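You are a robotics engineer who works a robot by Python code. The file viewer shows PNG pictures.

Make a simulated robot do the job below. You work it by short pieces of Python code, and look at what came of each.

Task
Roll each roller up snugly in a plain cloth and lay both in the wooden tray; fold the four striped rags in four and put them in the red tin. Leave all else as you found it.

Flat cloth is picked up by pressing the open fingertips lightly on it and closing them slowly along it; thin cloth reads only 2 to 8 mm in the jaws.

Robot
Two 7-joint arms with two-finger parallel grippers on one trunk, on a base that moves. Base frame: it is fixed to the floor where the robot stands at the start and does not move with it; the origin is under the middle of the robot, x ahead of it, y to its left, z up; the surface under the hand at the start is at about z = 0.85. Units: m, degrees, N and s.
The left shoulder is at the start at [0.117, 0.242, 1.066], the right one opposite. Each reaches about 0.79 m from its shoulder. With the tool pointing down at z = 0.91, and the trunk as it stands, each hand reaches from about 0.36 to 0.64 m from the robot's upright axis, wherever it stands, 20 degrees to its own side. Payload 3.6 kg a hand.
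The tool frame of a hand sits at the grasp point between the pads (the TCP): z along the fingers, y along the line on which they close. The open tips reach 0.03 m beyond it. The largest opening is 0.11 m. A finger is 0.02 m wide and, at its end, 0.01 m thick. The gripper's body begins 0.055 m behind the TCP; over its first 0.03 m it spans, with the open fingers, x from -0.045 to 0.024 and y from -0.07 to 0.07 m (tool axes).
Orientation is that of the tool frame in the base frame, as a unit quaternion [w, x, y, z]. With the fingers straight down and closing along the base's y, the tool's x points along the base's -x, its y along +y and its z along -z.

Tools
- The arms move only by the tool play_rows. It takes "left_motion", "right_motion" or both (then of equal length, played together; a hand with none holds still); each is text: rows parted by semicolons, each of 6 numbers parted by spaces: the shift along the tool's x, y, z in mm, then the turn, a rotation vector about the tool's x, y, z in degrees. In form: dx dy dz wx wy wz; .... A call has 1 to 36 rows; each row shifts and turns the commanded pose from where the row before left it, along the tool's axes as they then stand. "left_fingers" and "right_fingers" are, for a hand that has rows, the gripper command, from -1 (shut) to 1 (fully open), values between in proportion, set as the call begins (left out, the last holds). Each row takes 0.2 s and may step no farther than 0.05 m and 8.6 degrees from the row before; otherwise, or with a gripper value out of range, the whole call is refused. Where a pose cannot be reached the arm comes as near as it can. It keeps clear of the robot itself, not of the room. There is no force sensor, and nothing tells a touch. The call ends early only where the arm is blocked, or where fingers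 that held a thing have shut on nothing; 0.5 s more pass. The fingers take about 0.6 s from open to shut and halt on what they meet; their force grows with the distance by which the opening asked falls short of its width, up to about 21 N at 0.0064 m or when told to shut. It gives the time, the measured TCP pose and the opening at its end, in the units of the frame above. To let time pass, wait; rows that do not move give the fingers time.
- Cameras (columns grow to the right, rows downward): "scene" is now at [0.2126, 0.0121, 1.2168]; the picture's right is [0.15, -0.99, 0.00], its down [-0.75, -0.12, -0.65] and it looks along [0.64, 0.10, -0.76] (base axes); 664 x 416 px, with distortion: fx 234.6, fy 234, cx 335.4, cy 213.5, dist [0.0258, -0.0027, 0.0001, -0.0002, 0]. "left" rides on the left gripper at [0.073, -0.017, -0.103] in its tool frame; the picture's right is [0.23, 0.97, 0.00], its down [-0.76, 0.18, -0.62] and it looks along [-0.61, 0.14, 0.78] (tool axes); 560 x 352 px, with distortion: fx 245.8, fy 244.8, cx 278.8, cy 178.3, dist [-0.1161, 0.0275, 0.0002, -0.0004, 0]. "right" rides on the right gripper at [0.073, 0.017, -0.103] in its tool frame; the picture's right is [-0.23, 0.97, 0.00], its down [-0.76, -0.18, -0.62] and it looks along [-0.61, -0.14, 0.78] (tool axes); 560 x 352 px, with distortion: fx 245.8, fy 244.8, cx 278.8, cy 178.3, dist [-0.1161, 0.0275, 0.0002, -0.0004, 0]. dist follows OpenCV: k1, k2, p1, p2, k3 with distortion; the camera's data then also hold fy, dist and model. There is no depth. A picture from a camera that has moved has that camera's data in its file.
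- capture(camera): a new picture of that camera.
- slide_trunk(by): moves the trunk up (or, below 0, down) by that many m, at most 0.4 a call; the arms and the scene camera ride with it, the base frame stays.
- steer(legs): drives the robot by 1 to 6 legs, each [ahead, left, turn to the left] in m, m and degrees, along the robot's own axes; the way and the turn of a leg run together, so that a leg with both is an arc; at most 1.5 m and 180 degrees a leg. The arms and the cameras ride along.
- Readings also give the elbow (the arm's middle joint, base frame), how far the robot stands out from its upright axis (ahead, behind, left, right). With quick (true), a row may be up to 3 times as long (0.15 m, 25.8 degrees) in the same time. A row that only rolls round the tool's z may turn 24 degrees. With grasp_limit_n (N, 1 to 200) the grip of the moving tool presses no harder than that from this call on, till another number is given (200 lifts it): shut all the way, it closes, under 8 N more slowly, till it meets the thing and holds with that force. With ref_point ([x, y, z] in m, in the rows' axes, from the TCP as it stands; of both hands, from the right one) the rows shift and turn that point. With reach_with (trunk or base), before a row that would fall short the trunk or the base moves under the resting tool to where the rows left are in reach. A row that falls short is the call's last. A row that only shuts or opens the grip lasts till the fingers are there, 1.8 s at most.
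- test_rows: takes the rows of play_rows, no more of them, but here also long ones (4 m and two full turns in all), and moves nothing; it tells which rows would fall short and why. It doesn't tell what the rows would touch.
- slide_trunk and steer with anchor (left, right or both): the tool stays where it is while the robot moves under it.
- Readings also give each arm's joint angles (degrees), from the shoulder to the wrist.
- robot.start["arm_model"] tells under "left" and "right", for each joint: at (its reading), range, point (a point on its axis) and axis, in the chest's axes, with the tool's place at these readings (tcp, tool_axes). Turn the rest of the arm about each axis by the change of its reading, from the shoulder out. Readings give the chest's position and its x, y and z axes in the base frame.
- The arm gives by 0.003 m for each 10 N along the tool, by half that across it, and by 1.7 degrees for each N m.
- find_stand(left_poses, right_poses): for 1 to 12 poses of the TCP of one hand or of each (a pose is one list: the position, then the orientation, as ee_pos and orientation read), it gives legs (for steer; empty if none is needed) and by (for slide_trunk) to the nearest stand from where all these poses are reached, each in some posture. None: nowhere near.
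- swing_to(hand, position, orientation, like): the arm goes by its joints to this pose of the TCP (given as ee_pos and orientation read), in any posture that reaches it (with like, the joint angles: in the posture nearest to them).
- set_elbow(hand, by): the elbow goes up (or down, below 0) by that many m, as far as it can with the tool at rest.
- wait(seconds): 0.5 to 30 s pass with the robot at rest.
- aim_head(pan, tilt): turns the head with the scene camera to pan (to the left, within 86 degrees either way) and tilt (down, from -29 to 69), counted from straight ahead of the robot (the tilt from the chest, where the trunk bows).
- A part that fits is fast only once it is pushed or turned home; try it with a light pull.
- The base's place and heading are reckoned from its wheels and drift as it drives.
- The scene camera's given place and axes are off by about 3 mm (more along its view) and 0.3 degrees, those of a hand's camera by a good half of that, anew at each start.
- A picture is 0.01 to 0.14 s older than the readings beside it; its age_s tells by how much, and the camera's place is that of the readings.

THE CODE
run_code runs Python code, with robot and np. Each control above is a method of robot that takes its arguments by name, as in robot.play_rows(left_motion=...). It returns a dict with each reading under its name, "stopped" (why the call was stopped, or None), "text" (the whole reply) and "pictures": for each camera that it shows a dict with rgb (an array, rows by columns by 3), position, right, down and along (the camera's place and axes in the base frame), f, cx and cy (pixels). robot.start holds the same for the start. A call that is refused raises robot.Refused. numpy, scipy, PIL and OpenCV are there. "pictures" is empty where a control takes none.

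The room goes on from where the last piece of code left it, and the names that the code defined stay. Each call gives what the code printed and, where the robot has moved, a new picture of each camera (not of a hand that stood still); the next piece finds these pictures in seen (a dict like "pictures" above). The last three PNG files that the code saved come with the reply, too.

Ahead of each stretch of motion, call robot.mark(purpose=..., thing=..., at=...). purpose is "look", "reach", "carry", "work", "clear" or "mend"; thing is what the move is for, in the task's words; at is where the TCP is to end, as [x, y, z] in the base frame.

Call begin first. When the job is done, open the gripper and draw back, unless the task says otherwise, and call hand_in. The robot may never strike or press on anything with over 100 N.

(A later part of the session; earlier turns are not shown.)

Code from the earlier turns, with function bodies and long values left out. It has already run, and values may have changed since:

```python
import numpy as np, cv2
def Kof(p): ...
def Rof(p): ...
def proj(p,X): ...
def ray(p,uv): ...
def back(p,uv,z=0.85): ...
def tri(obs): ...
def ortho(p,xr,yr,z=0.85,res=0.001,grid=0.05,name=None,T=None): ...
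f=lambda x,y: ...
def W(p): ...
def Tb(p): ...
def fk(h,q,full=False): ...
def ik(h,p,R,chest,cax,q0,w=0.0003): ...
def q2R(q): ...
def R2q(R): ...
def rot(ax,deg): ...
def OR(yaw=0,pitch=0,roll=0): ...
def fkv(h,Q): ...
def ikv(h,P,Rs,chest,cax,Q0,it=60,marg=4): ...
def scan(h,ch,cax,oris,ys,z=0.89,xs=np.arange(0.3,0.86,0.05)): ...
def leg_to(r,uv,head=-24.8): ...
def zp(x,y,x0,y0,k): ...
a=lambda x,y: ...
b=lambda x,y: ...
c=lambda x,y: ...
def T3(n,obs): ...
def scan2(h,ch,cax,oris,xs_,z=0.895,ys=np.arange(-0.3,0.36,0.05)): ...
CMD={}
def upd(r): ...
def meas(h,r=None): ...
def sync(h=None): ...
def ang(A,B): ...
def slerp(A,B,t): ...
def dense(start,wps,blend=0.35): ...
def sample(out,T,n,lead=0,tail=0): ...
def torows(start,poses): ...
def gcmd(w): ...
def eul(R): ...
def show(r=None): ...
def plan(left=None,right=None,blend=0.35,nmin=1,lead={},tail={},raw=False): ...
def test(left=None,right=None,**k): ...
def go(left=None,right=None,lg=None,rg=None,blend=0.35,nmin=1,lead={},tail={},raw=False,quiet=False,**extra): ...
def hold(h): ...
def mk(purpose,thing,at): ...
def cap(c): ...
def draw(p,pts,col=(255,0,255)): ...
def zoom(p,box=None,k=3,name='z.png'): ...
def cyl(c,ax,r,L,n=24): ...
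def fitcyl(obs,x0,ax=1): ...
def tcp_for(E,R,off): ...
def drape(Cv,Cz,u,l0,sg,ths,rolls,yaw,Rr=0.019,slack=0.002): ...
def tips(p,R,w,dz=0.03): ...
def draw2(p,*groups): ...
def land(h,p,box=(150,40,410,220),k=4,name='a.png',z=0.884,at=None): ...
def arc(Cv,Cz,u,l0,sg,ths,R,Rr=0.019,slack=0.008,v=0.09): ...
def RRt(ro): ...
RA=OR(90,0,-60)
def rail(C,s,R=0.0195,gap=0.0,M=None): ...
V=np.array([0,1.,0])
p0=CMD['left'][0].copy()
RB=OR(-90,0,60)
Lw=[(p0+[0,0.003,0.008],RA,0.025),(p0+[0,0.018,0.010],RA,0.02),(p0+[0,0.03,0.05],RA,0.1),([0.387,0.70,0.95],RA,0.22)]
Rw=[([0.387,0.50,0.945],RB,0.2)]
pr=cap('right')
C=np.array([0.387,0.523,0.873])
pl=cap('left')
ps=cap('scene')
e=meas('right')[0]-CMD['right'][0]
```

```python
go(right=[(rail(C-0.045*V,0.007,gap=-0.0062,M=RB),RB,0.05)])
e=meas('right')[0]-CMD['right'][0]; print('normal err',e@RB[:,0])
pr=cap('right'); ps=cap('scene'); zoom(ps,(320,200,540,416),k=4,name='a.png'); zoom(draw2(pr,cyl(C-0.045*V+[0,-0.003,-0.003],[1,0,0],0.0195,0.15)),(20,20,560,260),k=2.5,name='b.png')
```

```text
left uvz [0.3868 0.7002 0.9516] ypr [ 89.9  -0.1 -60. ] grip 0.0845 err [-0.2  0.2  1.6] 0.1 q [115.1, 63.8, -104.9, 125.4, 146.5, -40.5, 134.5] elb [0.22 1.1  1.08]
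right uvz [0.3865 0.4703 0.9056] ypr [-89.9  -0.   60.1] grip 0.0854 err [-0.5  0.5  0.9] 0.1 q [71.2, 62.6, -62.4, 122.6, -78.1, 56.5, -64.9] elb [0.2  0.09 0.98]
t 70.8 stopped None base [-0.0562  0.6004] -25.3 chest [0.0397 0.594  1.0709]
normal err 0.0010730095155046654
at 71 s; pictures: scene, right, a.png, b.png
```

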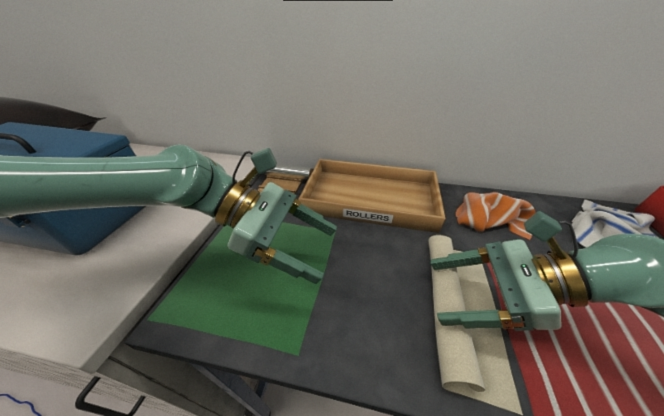

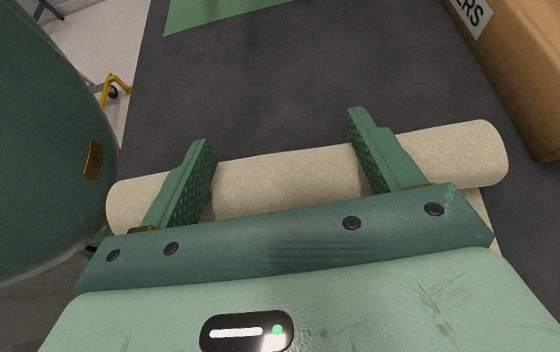

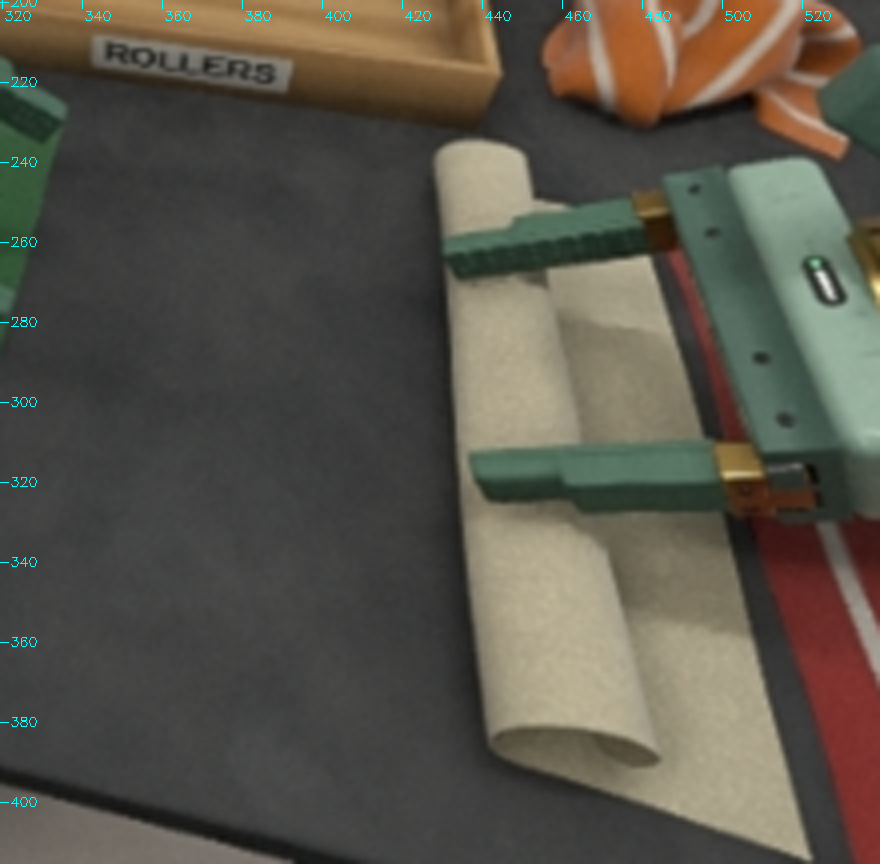

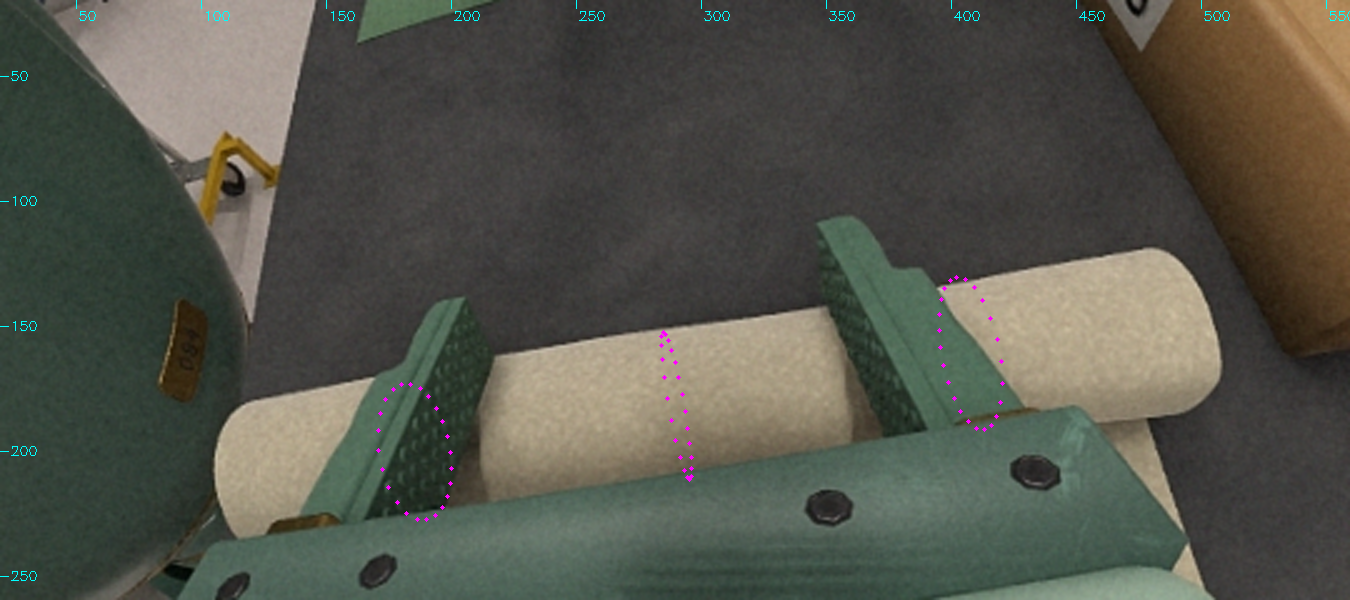

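```python
C=np.array([0.387,0.478,0.873])
go(right=[(rail(C,0.007,gap=-0.002,M=RB),RB,0.015),(rail(C,0.010,gap=0.013,M=RB),RB,0.08),(rail(C,0.050,gap=0.011,M=RB),RB,0.12)],blend=0.3)
pl=cap('left'); ps=cap('scene'); zoom(ps,(320,200,540,416),k=4,name='a.png')
```

```text
left uvz [0.3868 0.7001 0.9516] ypr [ 89.9  -0.1 -60. ] grip 0.0845 err [-0.2  0.1  1.6] 0.1 q [115.0, 63.8, -104.9, 125.3, 146.5, -40.5, 134.4] elb [0.22 1.1  1.09]
right uvz [0.3871 0.5159 0.899 ] ypr [-90.   -0.2  60.1] grip 0.0854 err [0.1 0.4 0.9] 0.2 q [74.0, 55.3, -67.0, 122.9, -85.7, 52.2, -54.5] elb [0.23 0.11 0.97]
t 72.1 stopped None base [-0.0562  0.6004] -25.3 chest [0.0395 0.5939 1.0714]
at 72 s; pictures: scene, right, a.png
```

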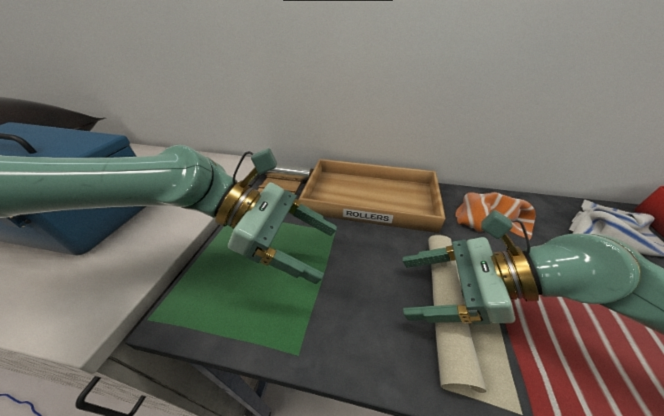

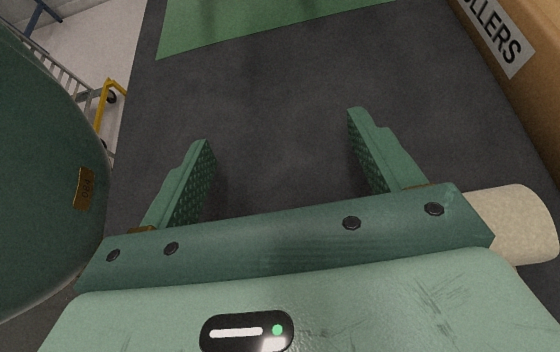

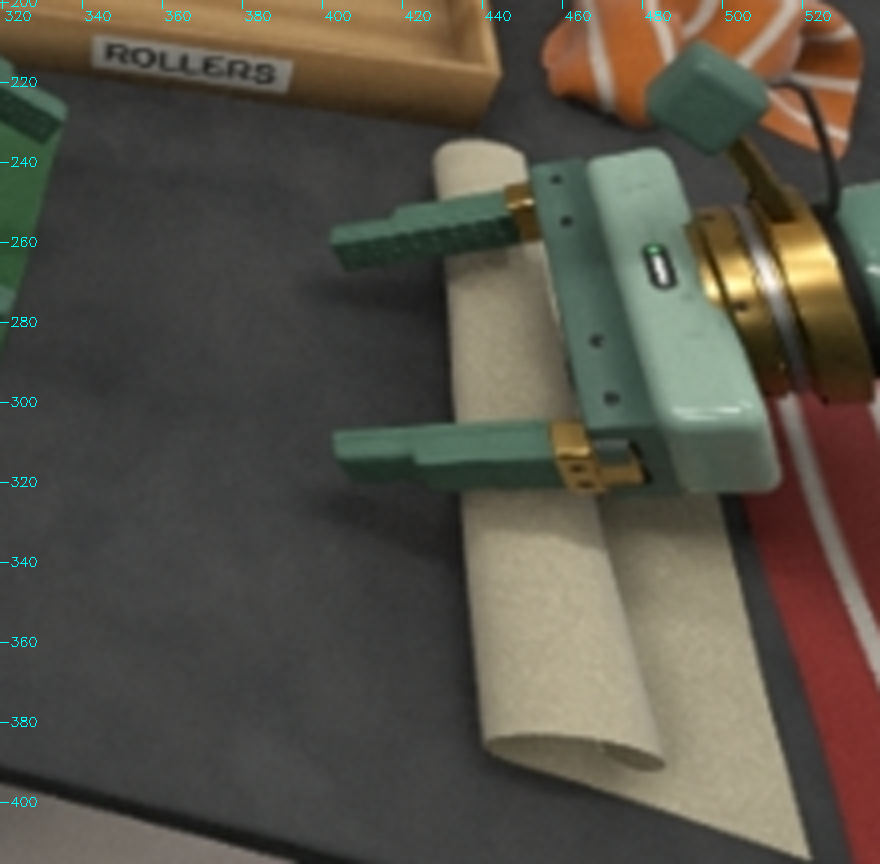

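```python
go(right=[(rail(C,0.050,gap=-0.007,M=RB),RB,0.045),(rail(C-0.044*V,0.006,gap=-0.0062,M=RB),RB,0.06)],blend=0.1)
e=meas('right')[0]-CMD['right'][0]; print('normal err',e@RB[:,0])
pr=cap('right'); ps=cap('scene'); zoom(ps,(360,200,580,416),k=4,name='a.png'); zoom(draw2(pr,cyl(C-0.044*V+[0,-0.003,-0.003],[1,0,0],0.0195,0.15)),(20,20,560,260),k=2.5,name='b.png')
```

```text
left uvz [0.3867 0.7003 0.9516] ypr [ 89.9  -0.1 -60. ] grip 0.0845 err [-0.3  0.3  1.6] 0.1 q [115.0, 63.8, -104.9, 125.3, 146.5, -40.5, 134.4] elb [0.22 1.1  1.09]
right uvz [0.3863 0.4252 0.9069] ypr [-89.9   0.1  60.4] grip 0.0854 err [-0.7  0.4  1.7] 0.4 q [68.8, 69.4, -60.0, 120.6, -70.4, 60.5, -76.4] elb [0.17 0.07 1.  ]
t 74.5 stopped None base [-0.0562  0.6004] -25.3 chest [0.0394 0.5941 1.0714]
normal err 0.001674414590992153
at 75 s; pictures: scene, right, a.png, b.png
```

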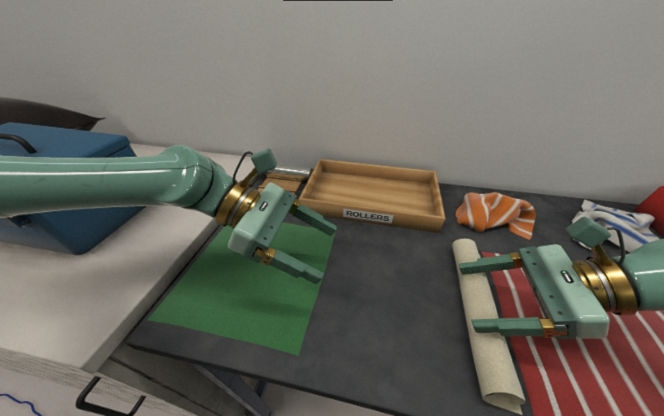

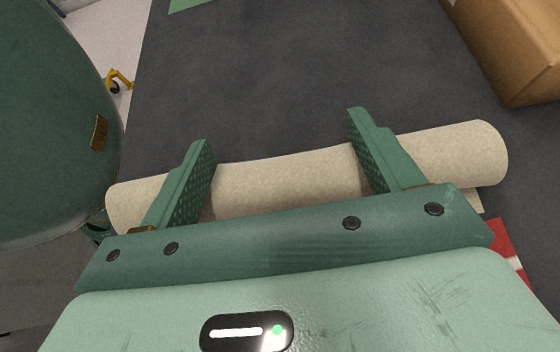

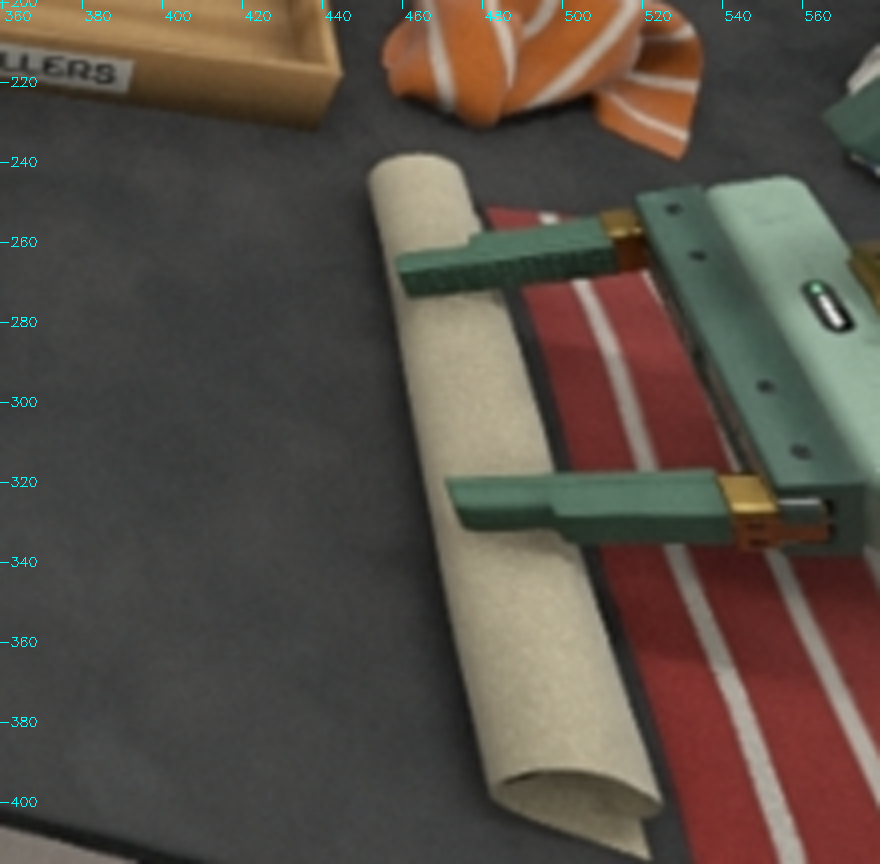

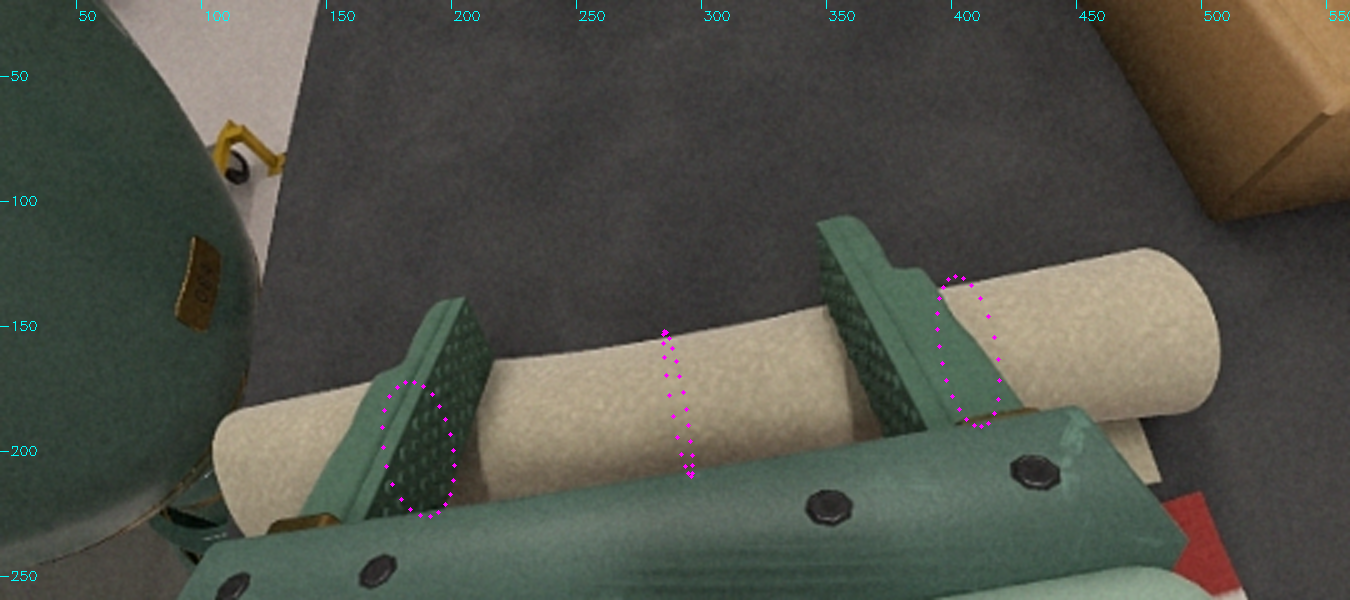

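```python
C=np.array([0.387,0.434,0.873])
go(right=[(rail(C,0.006,gap=-0.002,M=RB),RB,0.02),(rail(C,0.009,gap=0.012,M=RB),RB,0.08),(rail(C,0.036,gap=0.011,M=RB),RB,0.12),(rail(C,0.036,gap=-0.0068,M=RB),RB,0.045),(rail(C-0.029*V,0.007,gap=-0.0062,M=RB),RB,0.06)],blend=0.15)
e=meas('right')[0]-CMD['right'][0]; print('normal err',e@RB[:,0])
pr=cap('right'); ps=cap('scene'); zoom(ps,(380,200,600,416),k=4,name='a.png'); zoom(draw2(pr,cyl(C-0.029*V+[0,-0.003,-0.003],[1,0,0],0.0195,0.15)),(20,20,560,260),k=2.5,name='b.png')
for u,pt in ((0.60,10),(0.60,20),(0.66,25),(0.66,35)):
    print(u,pt); test(right=[([0.387,0.40,0.95],OR(0,0,0)),([u-0.02,0.615,0.97],OR(-90,pt,0)),([u-0.025*np.sin(np.radians(pt)),0.615,0.90],None)])
```

```text
left uvz [0.3865 0.7004 0.9516] ypr [ 89.9  -0.1 -60. ] grip 0.0845 err [-0.5  0.4  1.6] 0.1 q [115.0, 63.8, -104.9, 125.3, 146.5, -40.5, 134.4] elb [0.22 1.1  1.09]
right uvz [0.387  0.3975 0.9071] ypr [-89.6   0.1  60.4] grip 0.0854 err [-0.   0.7  2.4] 0.6 q [66.5, 72.8, -57.7, 118.5, -67.0, 63.9, -83.4] elb [0.15 0.06 1.01]
t 77.1 stopped None base [-0.0562  0.6004] -25.3 chest [0.0392 0.5941 1.0716]
normal err 0.0024664703670005117
0.6 10
25 rows: every row is in reach
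0.6 20
25 rows: every row is in reach
0.66 25
25 rows: every row is in reach
0.66 35
25 rows: every row is in reach
at 77 s; pictures: scene, right, a.png, b.png
```

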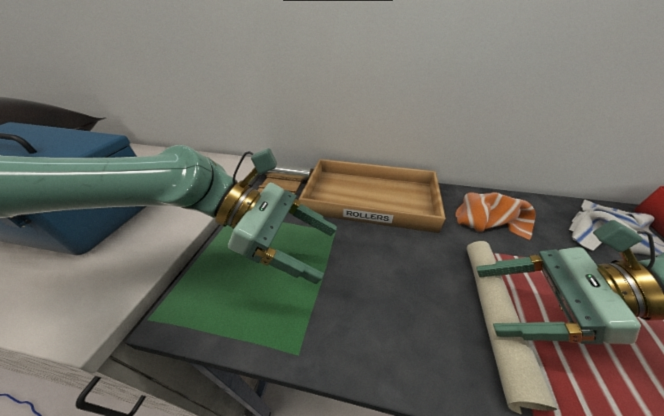

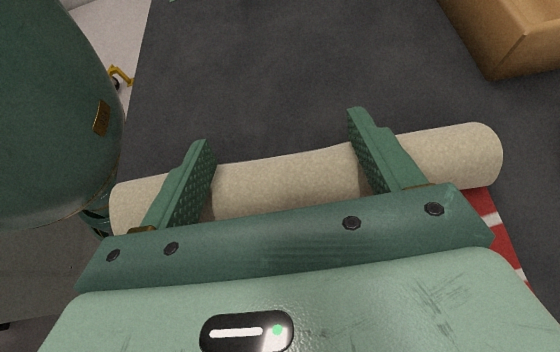

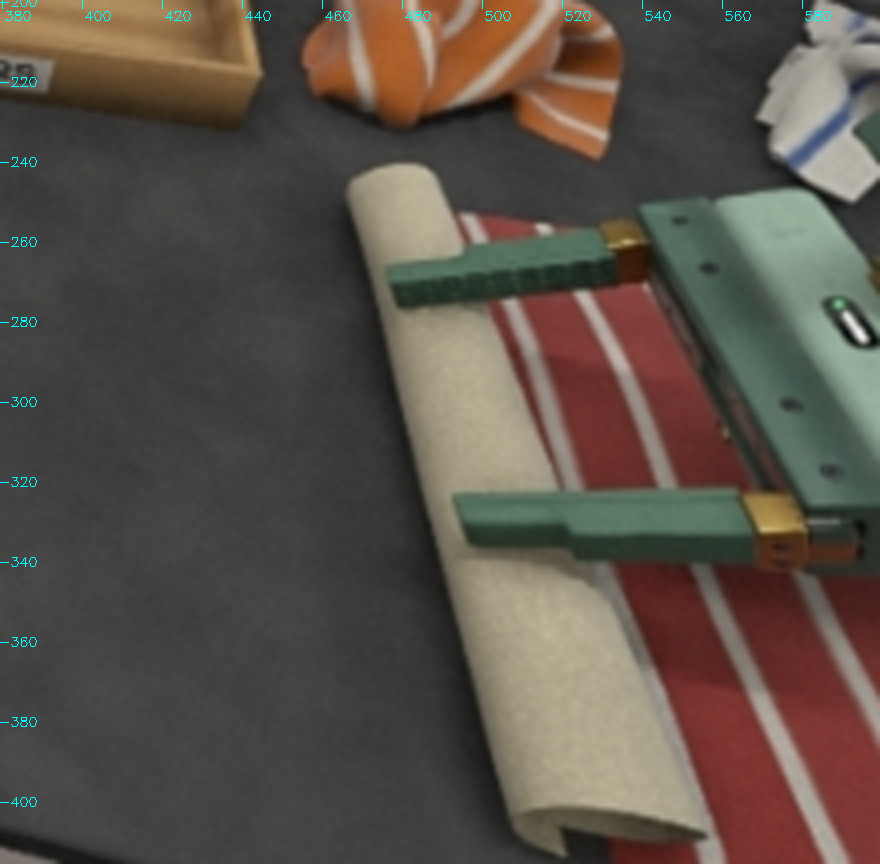

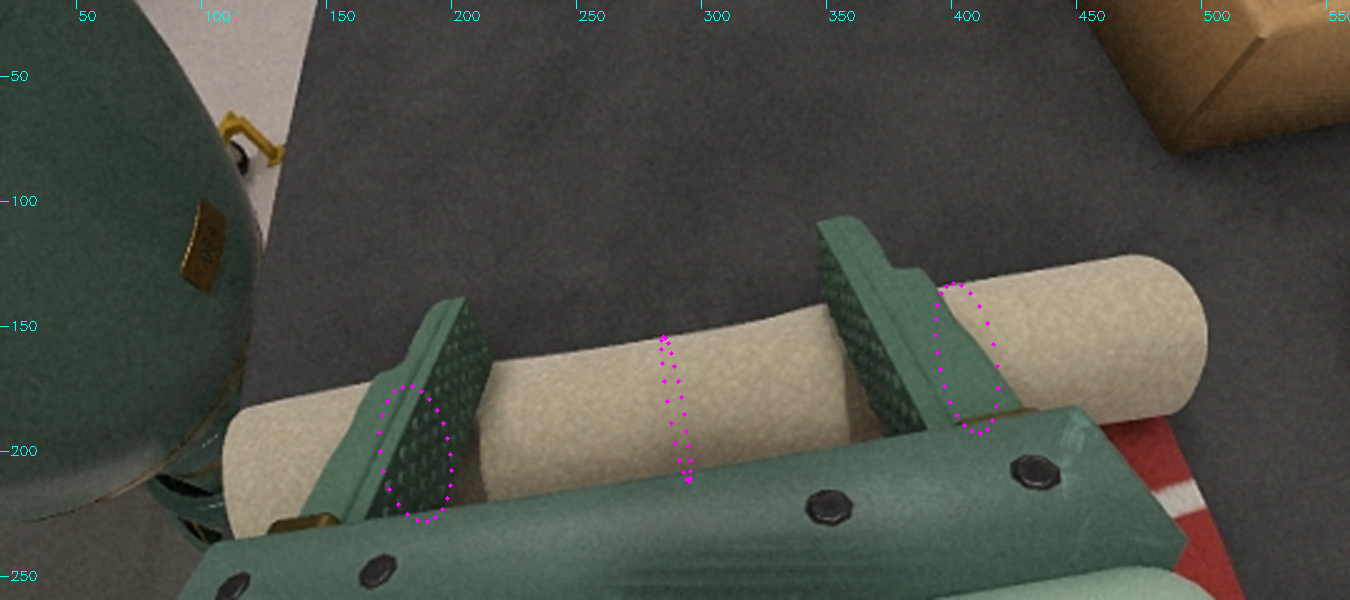

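```python
C=np.array([0.387,0.405,0.873])
RF=OR(-90,15,0); CF=np.array([0.687,0.871,0.880])
Lw=[([0.50,0.84,0.99],OR(0,10,-20)),(CF-0.075*RF[:,2],RF)]
Rw=[(rail(C,0.007,gap=-0.002,M=RB),RB,0.015),(rail(C,0.007,gap=0.03,M=RB),RB,0.1),([0.387,0.402,0.945],OR(0,0,0))]
test(left=Lw+[(CF-0.024*RF[:,2],RF)],right=Rw)
mk('reach','cream roll',[0.387,0.402,0.892])
go(left=Lw,right=Rw,lg=0.054)
pl=cap('left'); pr=cap('right'); ps=cap('scene')
zoom(draw2(pr,cyl([0.387,0.402,0.871],[1,0,0],0.021,0.15)),k=2,name='a.png'); zoom(draw2(pl,cyl(CF,[0,1,0],0.018,0.15)),k=2.5,name='b.png')
```

```text
25 rows: every row is in reach
left uvz [0.6679 0.8711 0.9539] ypr [-90.1  14.7   0.1] grip 0.0538 err [0.3 0.1 1.5] 0.4 q [108.2, 28.8, -78.2, 52.5, 111.7, -107.0, -32.8] elb [0.35 0.96 1.08]
right uvz [0.3874 0.4021 0.9464] ypr [-0.  -0.   0.1] grip 0.0854 err [0.4 0.1 1.4] 0.1 q [115.3, 48.7, -86.9, 122.2, -118.3, 117.0, -145.5] elb [0.28 0.13 1.11]
t 82.3 stopped None base [-0.0562  0.6004] -25.3 chest [0.0403 0.5937 1.0706]
at 82 s; pictures: scene, right, left, a.png, b.png
```

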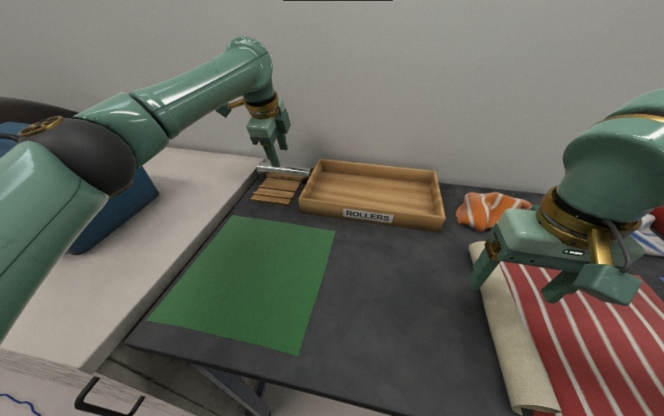

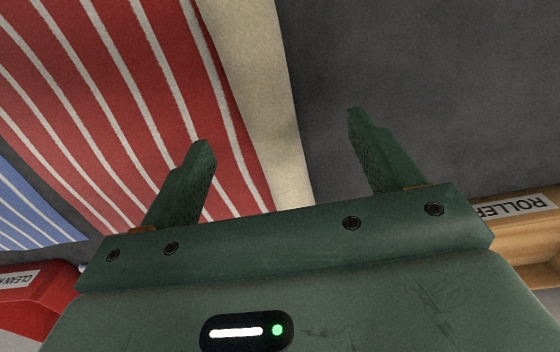

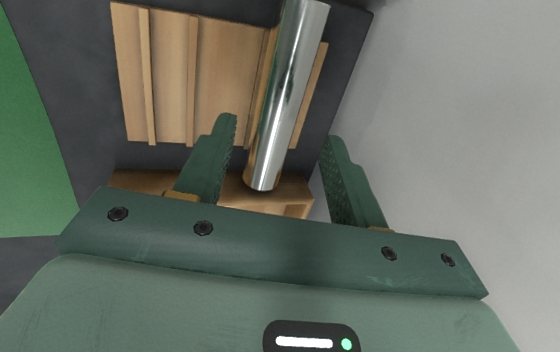

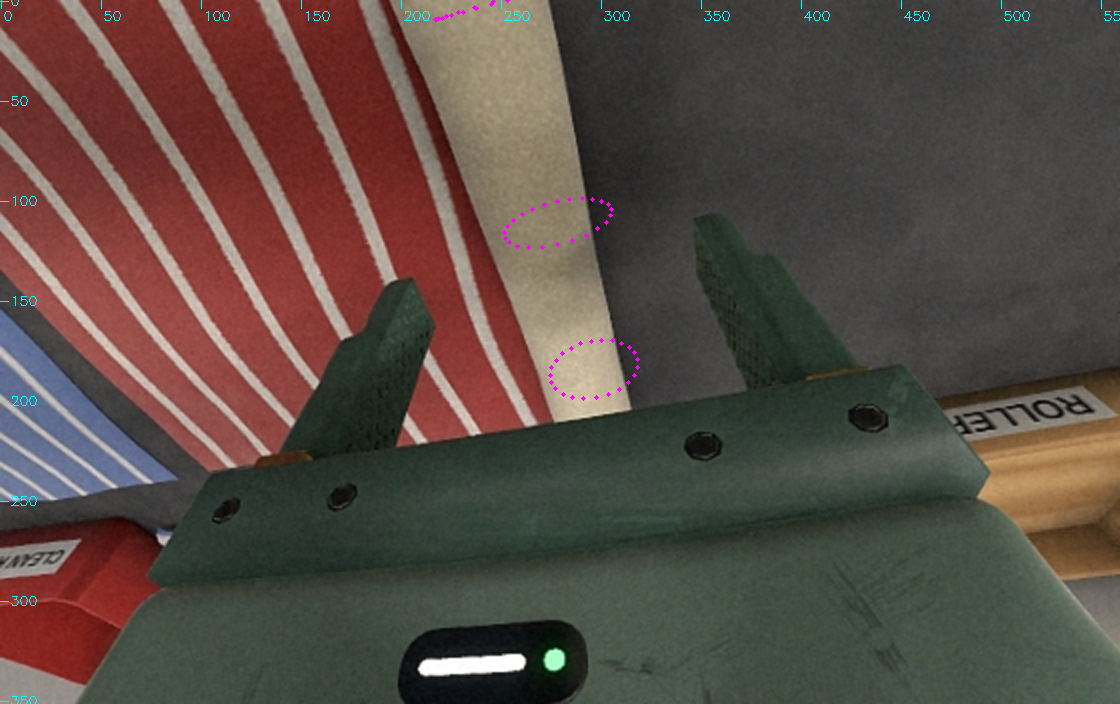

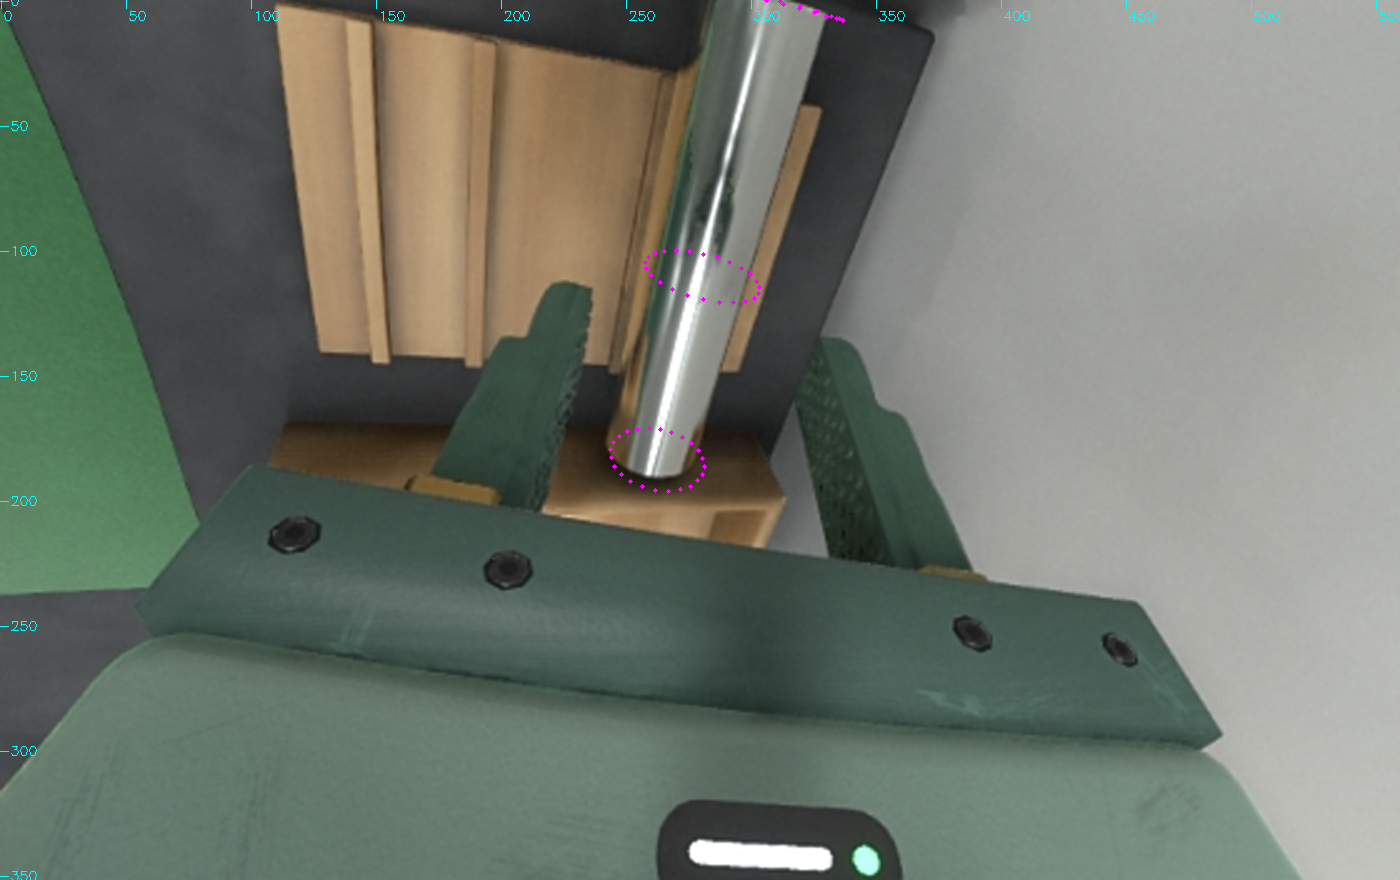

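```python
go(right=[([0.387,0.396,0.92],None,0.12),([0.387,0.396,0.891],None,0.08)],rg=0.066,quiet=True)
go(right=hold('right'),rg=0)
pr=cap('right'); zoom(pr,k=2,name='a.png')
ps=cap('scene')
print(Tb(back(ps,[f(897,597),f(958,478),f(1308,515),f(1336,655)],0.893)))
```

```text
left uvz [0.6678 0.8709 0.9538] ypr [-89.9  14.8   0.2] grip 0.0538 err [ 0.2 -0.1  1.4] 0.3 q [108.1, 29.0, -78.2, 52.9, 111.6, -106.8, -32.5] elb [0.35 0.96 1.08]
right uvz [0.387  0.3965 0.8921] ypr [ 0.2 -0.2  0.1] grip 0.0374 err [-0.   0.5  1.1] 0.3 q [108.7, 50.2, -90.0, 124.0, -122.8, 110.6, -142.7] elb [0.28 0.13 1.08]
t 84.4 stopped None base [-0.0562  0.6004] -25.3 chest [0.0403 0.5937 1.0706]
[[0.555  0.7769 0.893 ]
 [0.7407 0.7773 0.893 ]
 [0.7379 0.4593 0.893 ]
 [0.5541 0.4599 0.893 ]]
at 84 s; pictures: scene, right, a.png
```

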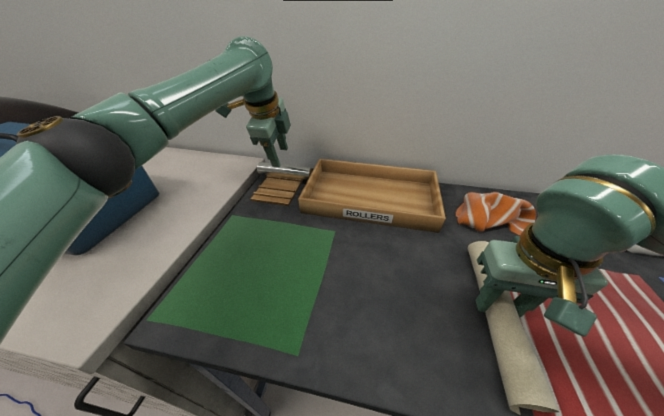

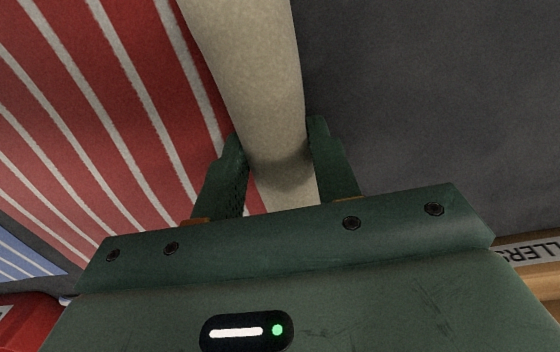

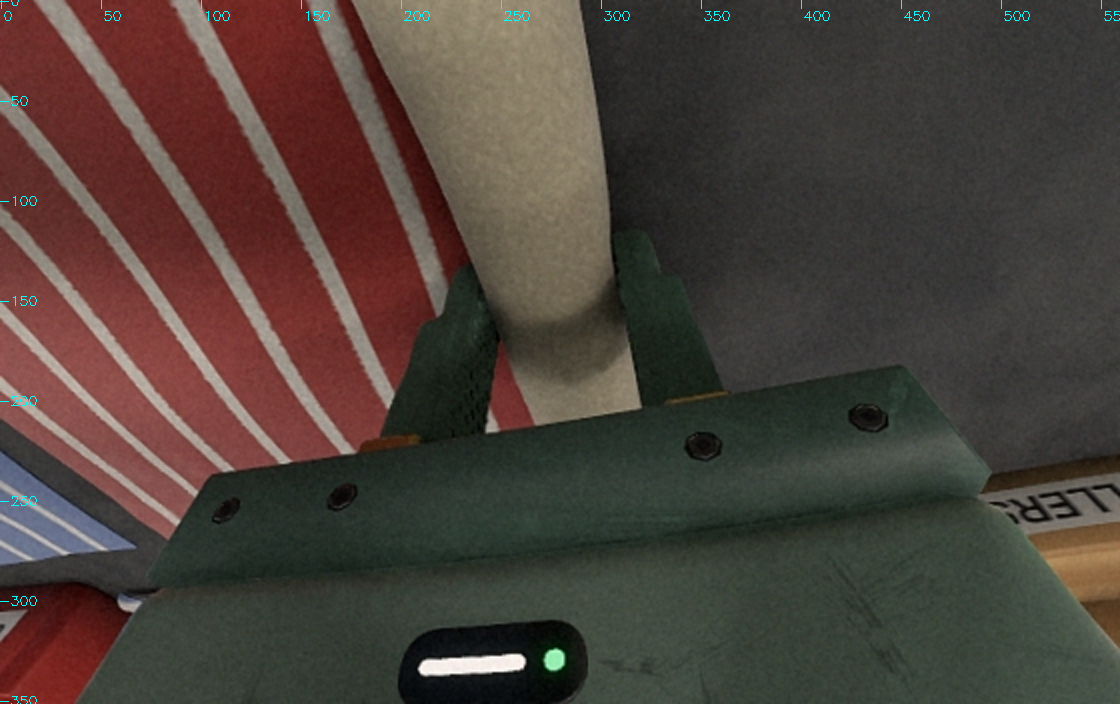

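```python
RP=OR(-90,20,0)
def rollpose(c,R): return np.array(c)-0.021*R[:,2]
Rw=[([0.387,0.40,0.965],OR(-3,0,0),0.12),(rollpose([0.60,0.60,0.955],OR(-80,15,0)),OR(-80,15,0),0.18),(rollpose([0.645,0.618,0.925],RP),RP,0.1)]
t=test(right=Rw+[(rollpose([0.67,0.618,0.878],RP),RP)])
mk('carry','cream roll into wooden tray',rollpose([0.67,0.618,0.88],RP))
go(right=Rw)
ps=cap('scene'); zoom(ps,(280,120,480,250),k=6,name='a.png'); zoom(cap('right'),k=2,name='b.png')
```

```text
16 rows: every row is in reach
left uvz [0.668  0.8709 0.9537] ypr [-89.9  14.8   0.2] grip 0.0538 err [ 0.4 -0.1  1.3] 0.3 q [108.1, 28.9, -78.2, 52.8, 111.5, -106.7, -32.5] elb [0.35 0.96 1.08]
right uvz [0.6381 0.6193 0.9459] ypr [-89.7  20.1   0.2] grip 0.0371 err [0.3 1.3 1.2] 0.3 q [108.6, -8.6, -80.2, 40.3, -141.8, 102.1, -74.1] elb [0.36 0.42 1.09]
t 88.0 stopped None base [-0.0562  0.6004] -25.3 chest [0.0404 0.5938 1.071 ]
at 88 s; pictures: scene, right, a.png, b.png
```

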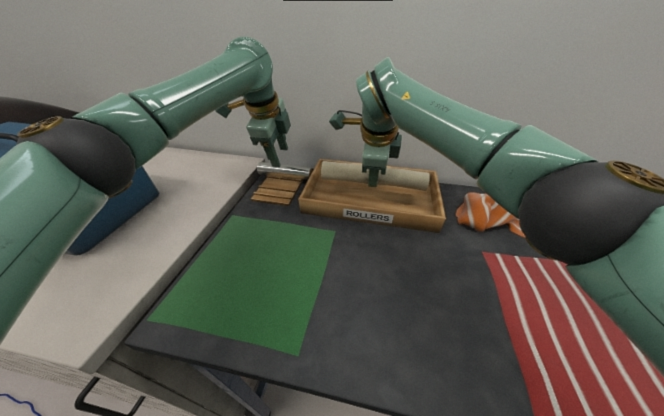

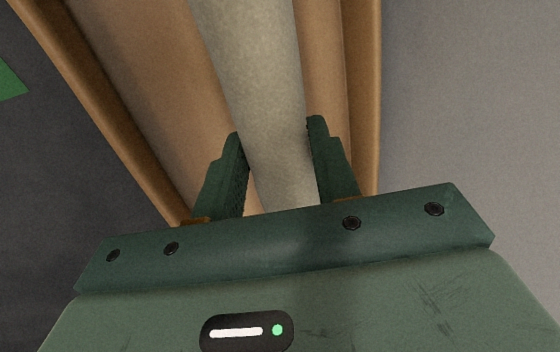

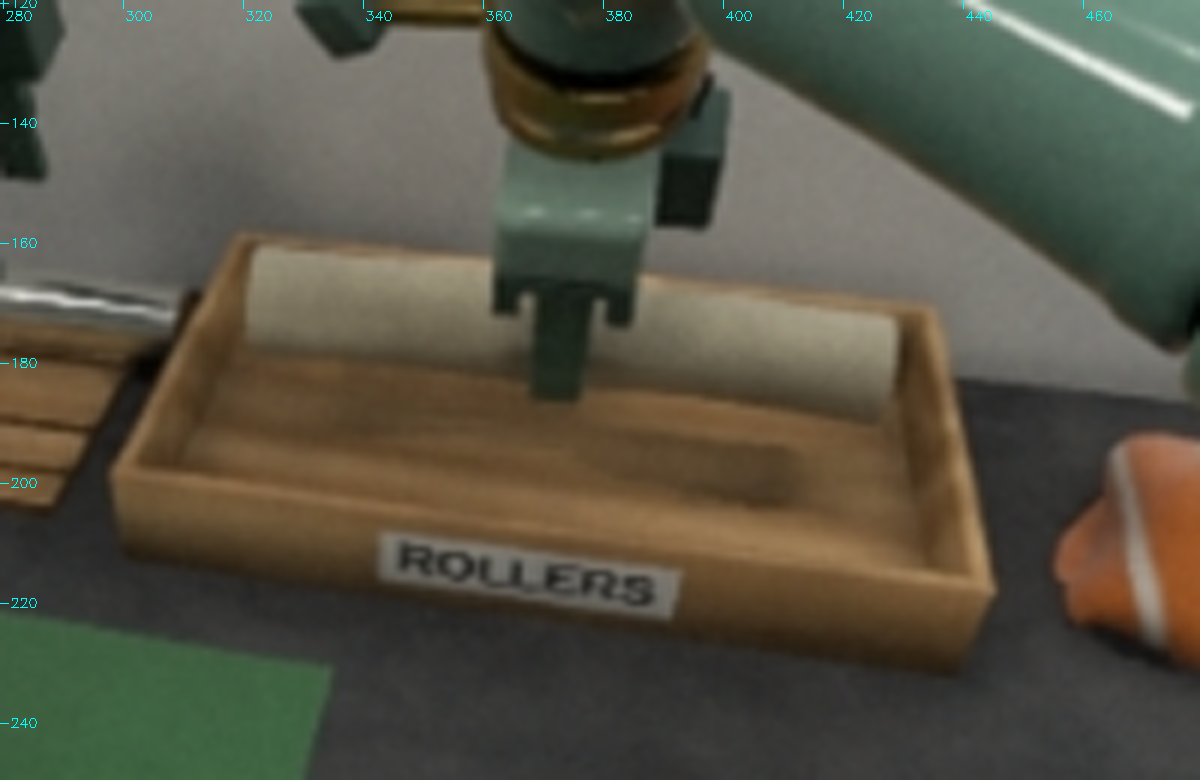

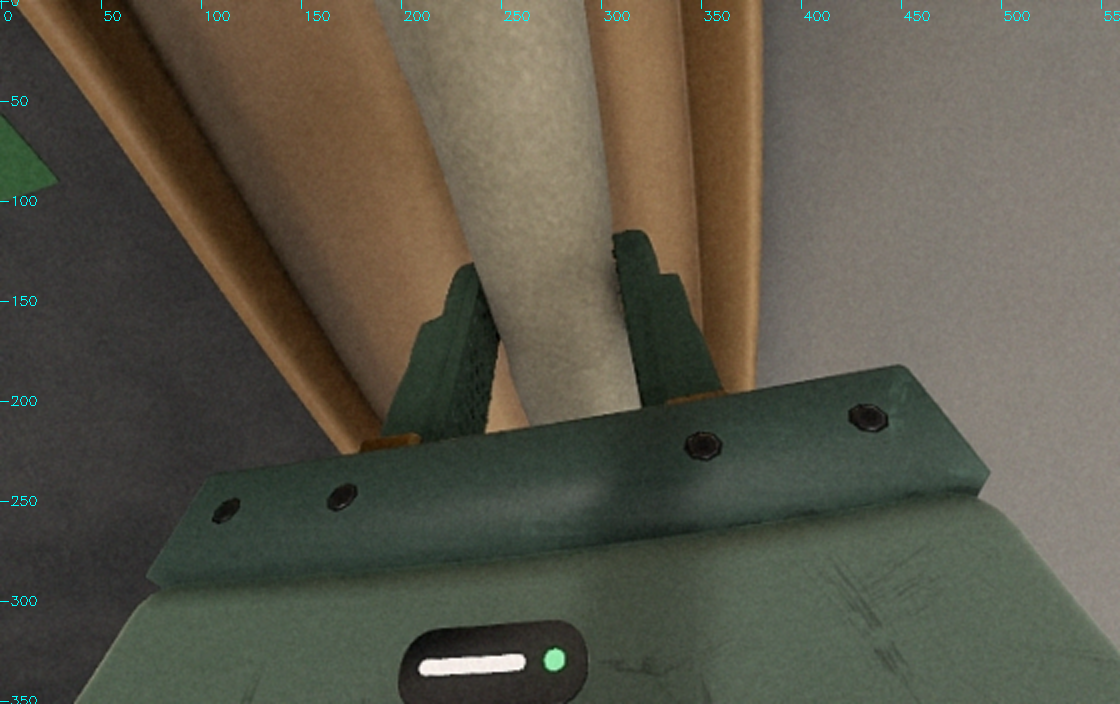

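```python
go(right=[(rollpose([0.652,0.618,0.893],RP),RP,0.08),(rollpose([0.672,0.618,0.882],RP),RP,0.05),(rollpose([0.672,0.618,0.8775],RP),RP,0.025)])
ps=cap('scene'); zoom(ps,(280,120,480,250),k=6,name='a.png')
```

```text
left uvz [0.668  0.8711 0.9533] ypr [-89.9  14.8   0.2] grip 0.0538 err [0.4 0.1 0.9] 0.3 q [108.0, 28.9, -78.2, 52.8, 111.5, -106.6, -32.6] elb [0.35 0.96 1.08]
right uvz [0.6633 0.6186 0.8987] ypr [-89.6  20.    0.1] grip 0.0371 err [-1.5  0.6  1.5] 0.3 q [103.9, -21.7, -61.4, 11.9, -156.9, 91.9, -85.3] elb [0.34 0.49 1.07]
t 89.8 stopped None base [-0.0562  0.6004] -25.3 chest [0.0403 0.594  1.0713]
at 90 s; pictures: scene, right, a.png
```

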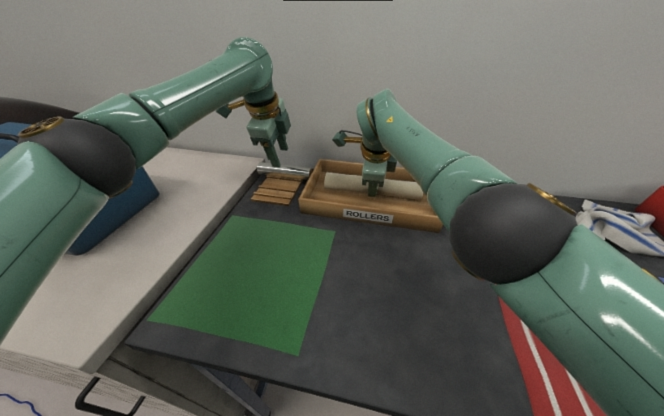

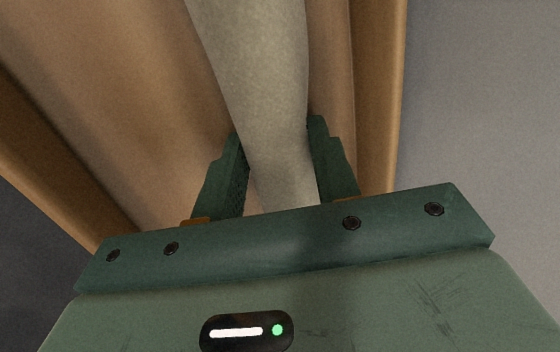

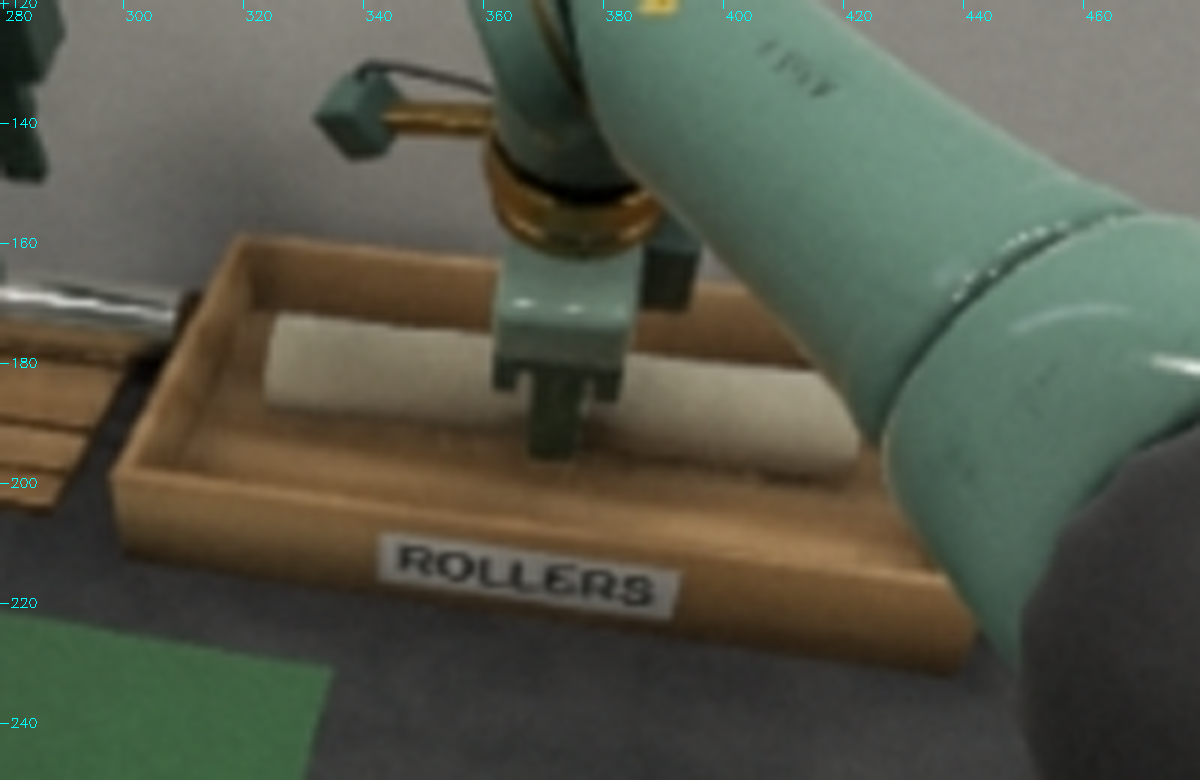

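```python
go(right=[(rollpose([0.670,0.618,0.8745],RP),RP,0.02)])
if (meas('right')[0]-CMD['right'][0])[2]>0.002:
    mk('clear','cream roll',rollpose([0.65,0.618,0.94],RP))
    go(right=[(rollpose([0.670,0.618,0.8765],RP),RP,0.02)],rg=0.054,nmin=2)
ps=cap('scene'); zoom(ps,(280,120,480,250),k=6,name='a.png')
```

```text
left uvz [0.6678 0.8709 0.9536] ypr [-89.9  14.8   0.2] grip 0.0538 err [ 0.2 -0.1  1.2] 0.3 q [108.2, 29.0, -78.2, 53.0, 111.6, -106.8, -32.4] elb [0.35 0.96 1.08]
right uvz [0.6628 0.6185 0.8987] ypr [-89.6  19.9   0. ] grip 0.0371 err [-0.   0.5  4.5] 0.4 q [103.2, -20.9, -59.3, 14.2, -160.1, 93.5, -85.2] elb [0.34 0.48 1.07]
t 90.3 stopped None base [-0.0562  0.6004] -25.3 chest [0.0404 0.5938 1.0699]
left uvz [0.6669 0.8716 0.9535] ypr [-89.9  14.8   0.2] grip 0.0538 err [-0.7  0.6  1.1] 0.3 q [108.0, 28.9, -78.2, 52.8, 111.5, -106.7, -32.5] elb [0.35 0.96 1.08]
right uvz [0.6614 0.6196 0.9013] ypr [-89.6  19.8   0.3] grip 0.0538 err [-1.4  1.6  5.1] 0.4 q [104.6, -21.0, -67.6, 12.8, -150.3, 92.1, -84.6] elb [0.34 0.49 1.07]
t 91.2 stopped None base [-0.0563  0.6005] -25.3 chest [0.0393 0.5944 1.0707]
at 91 s; pictures: scene, right, a.png
```

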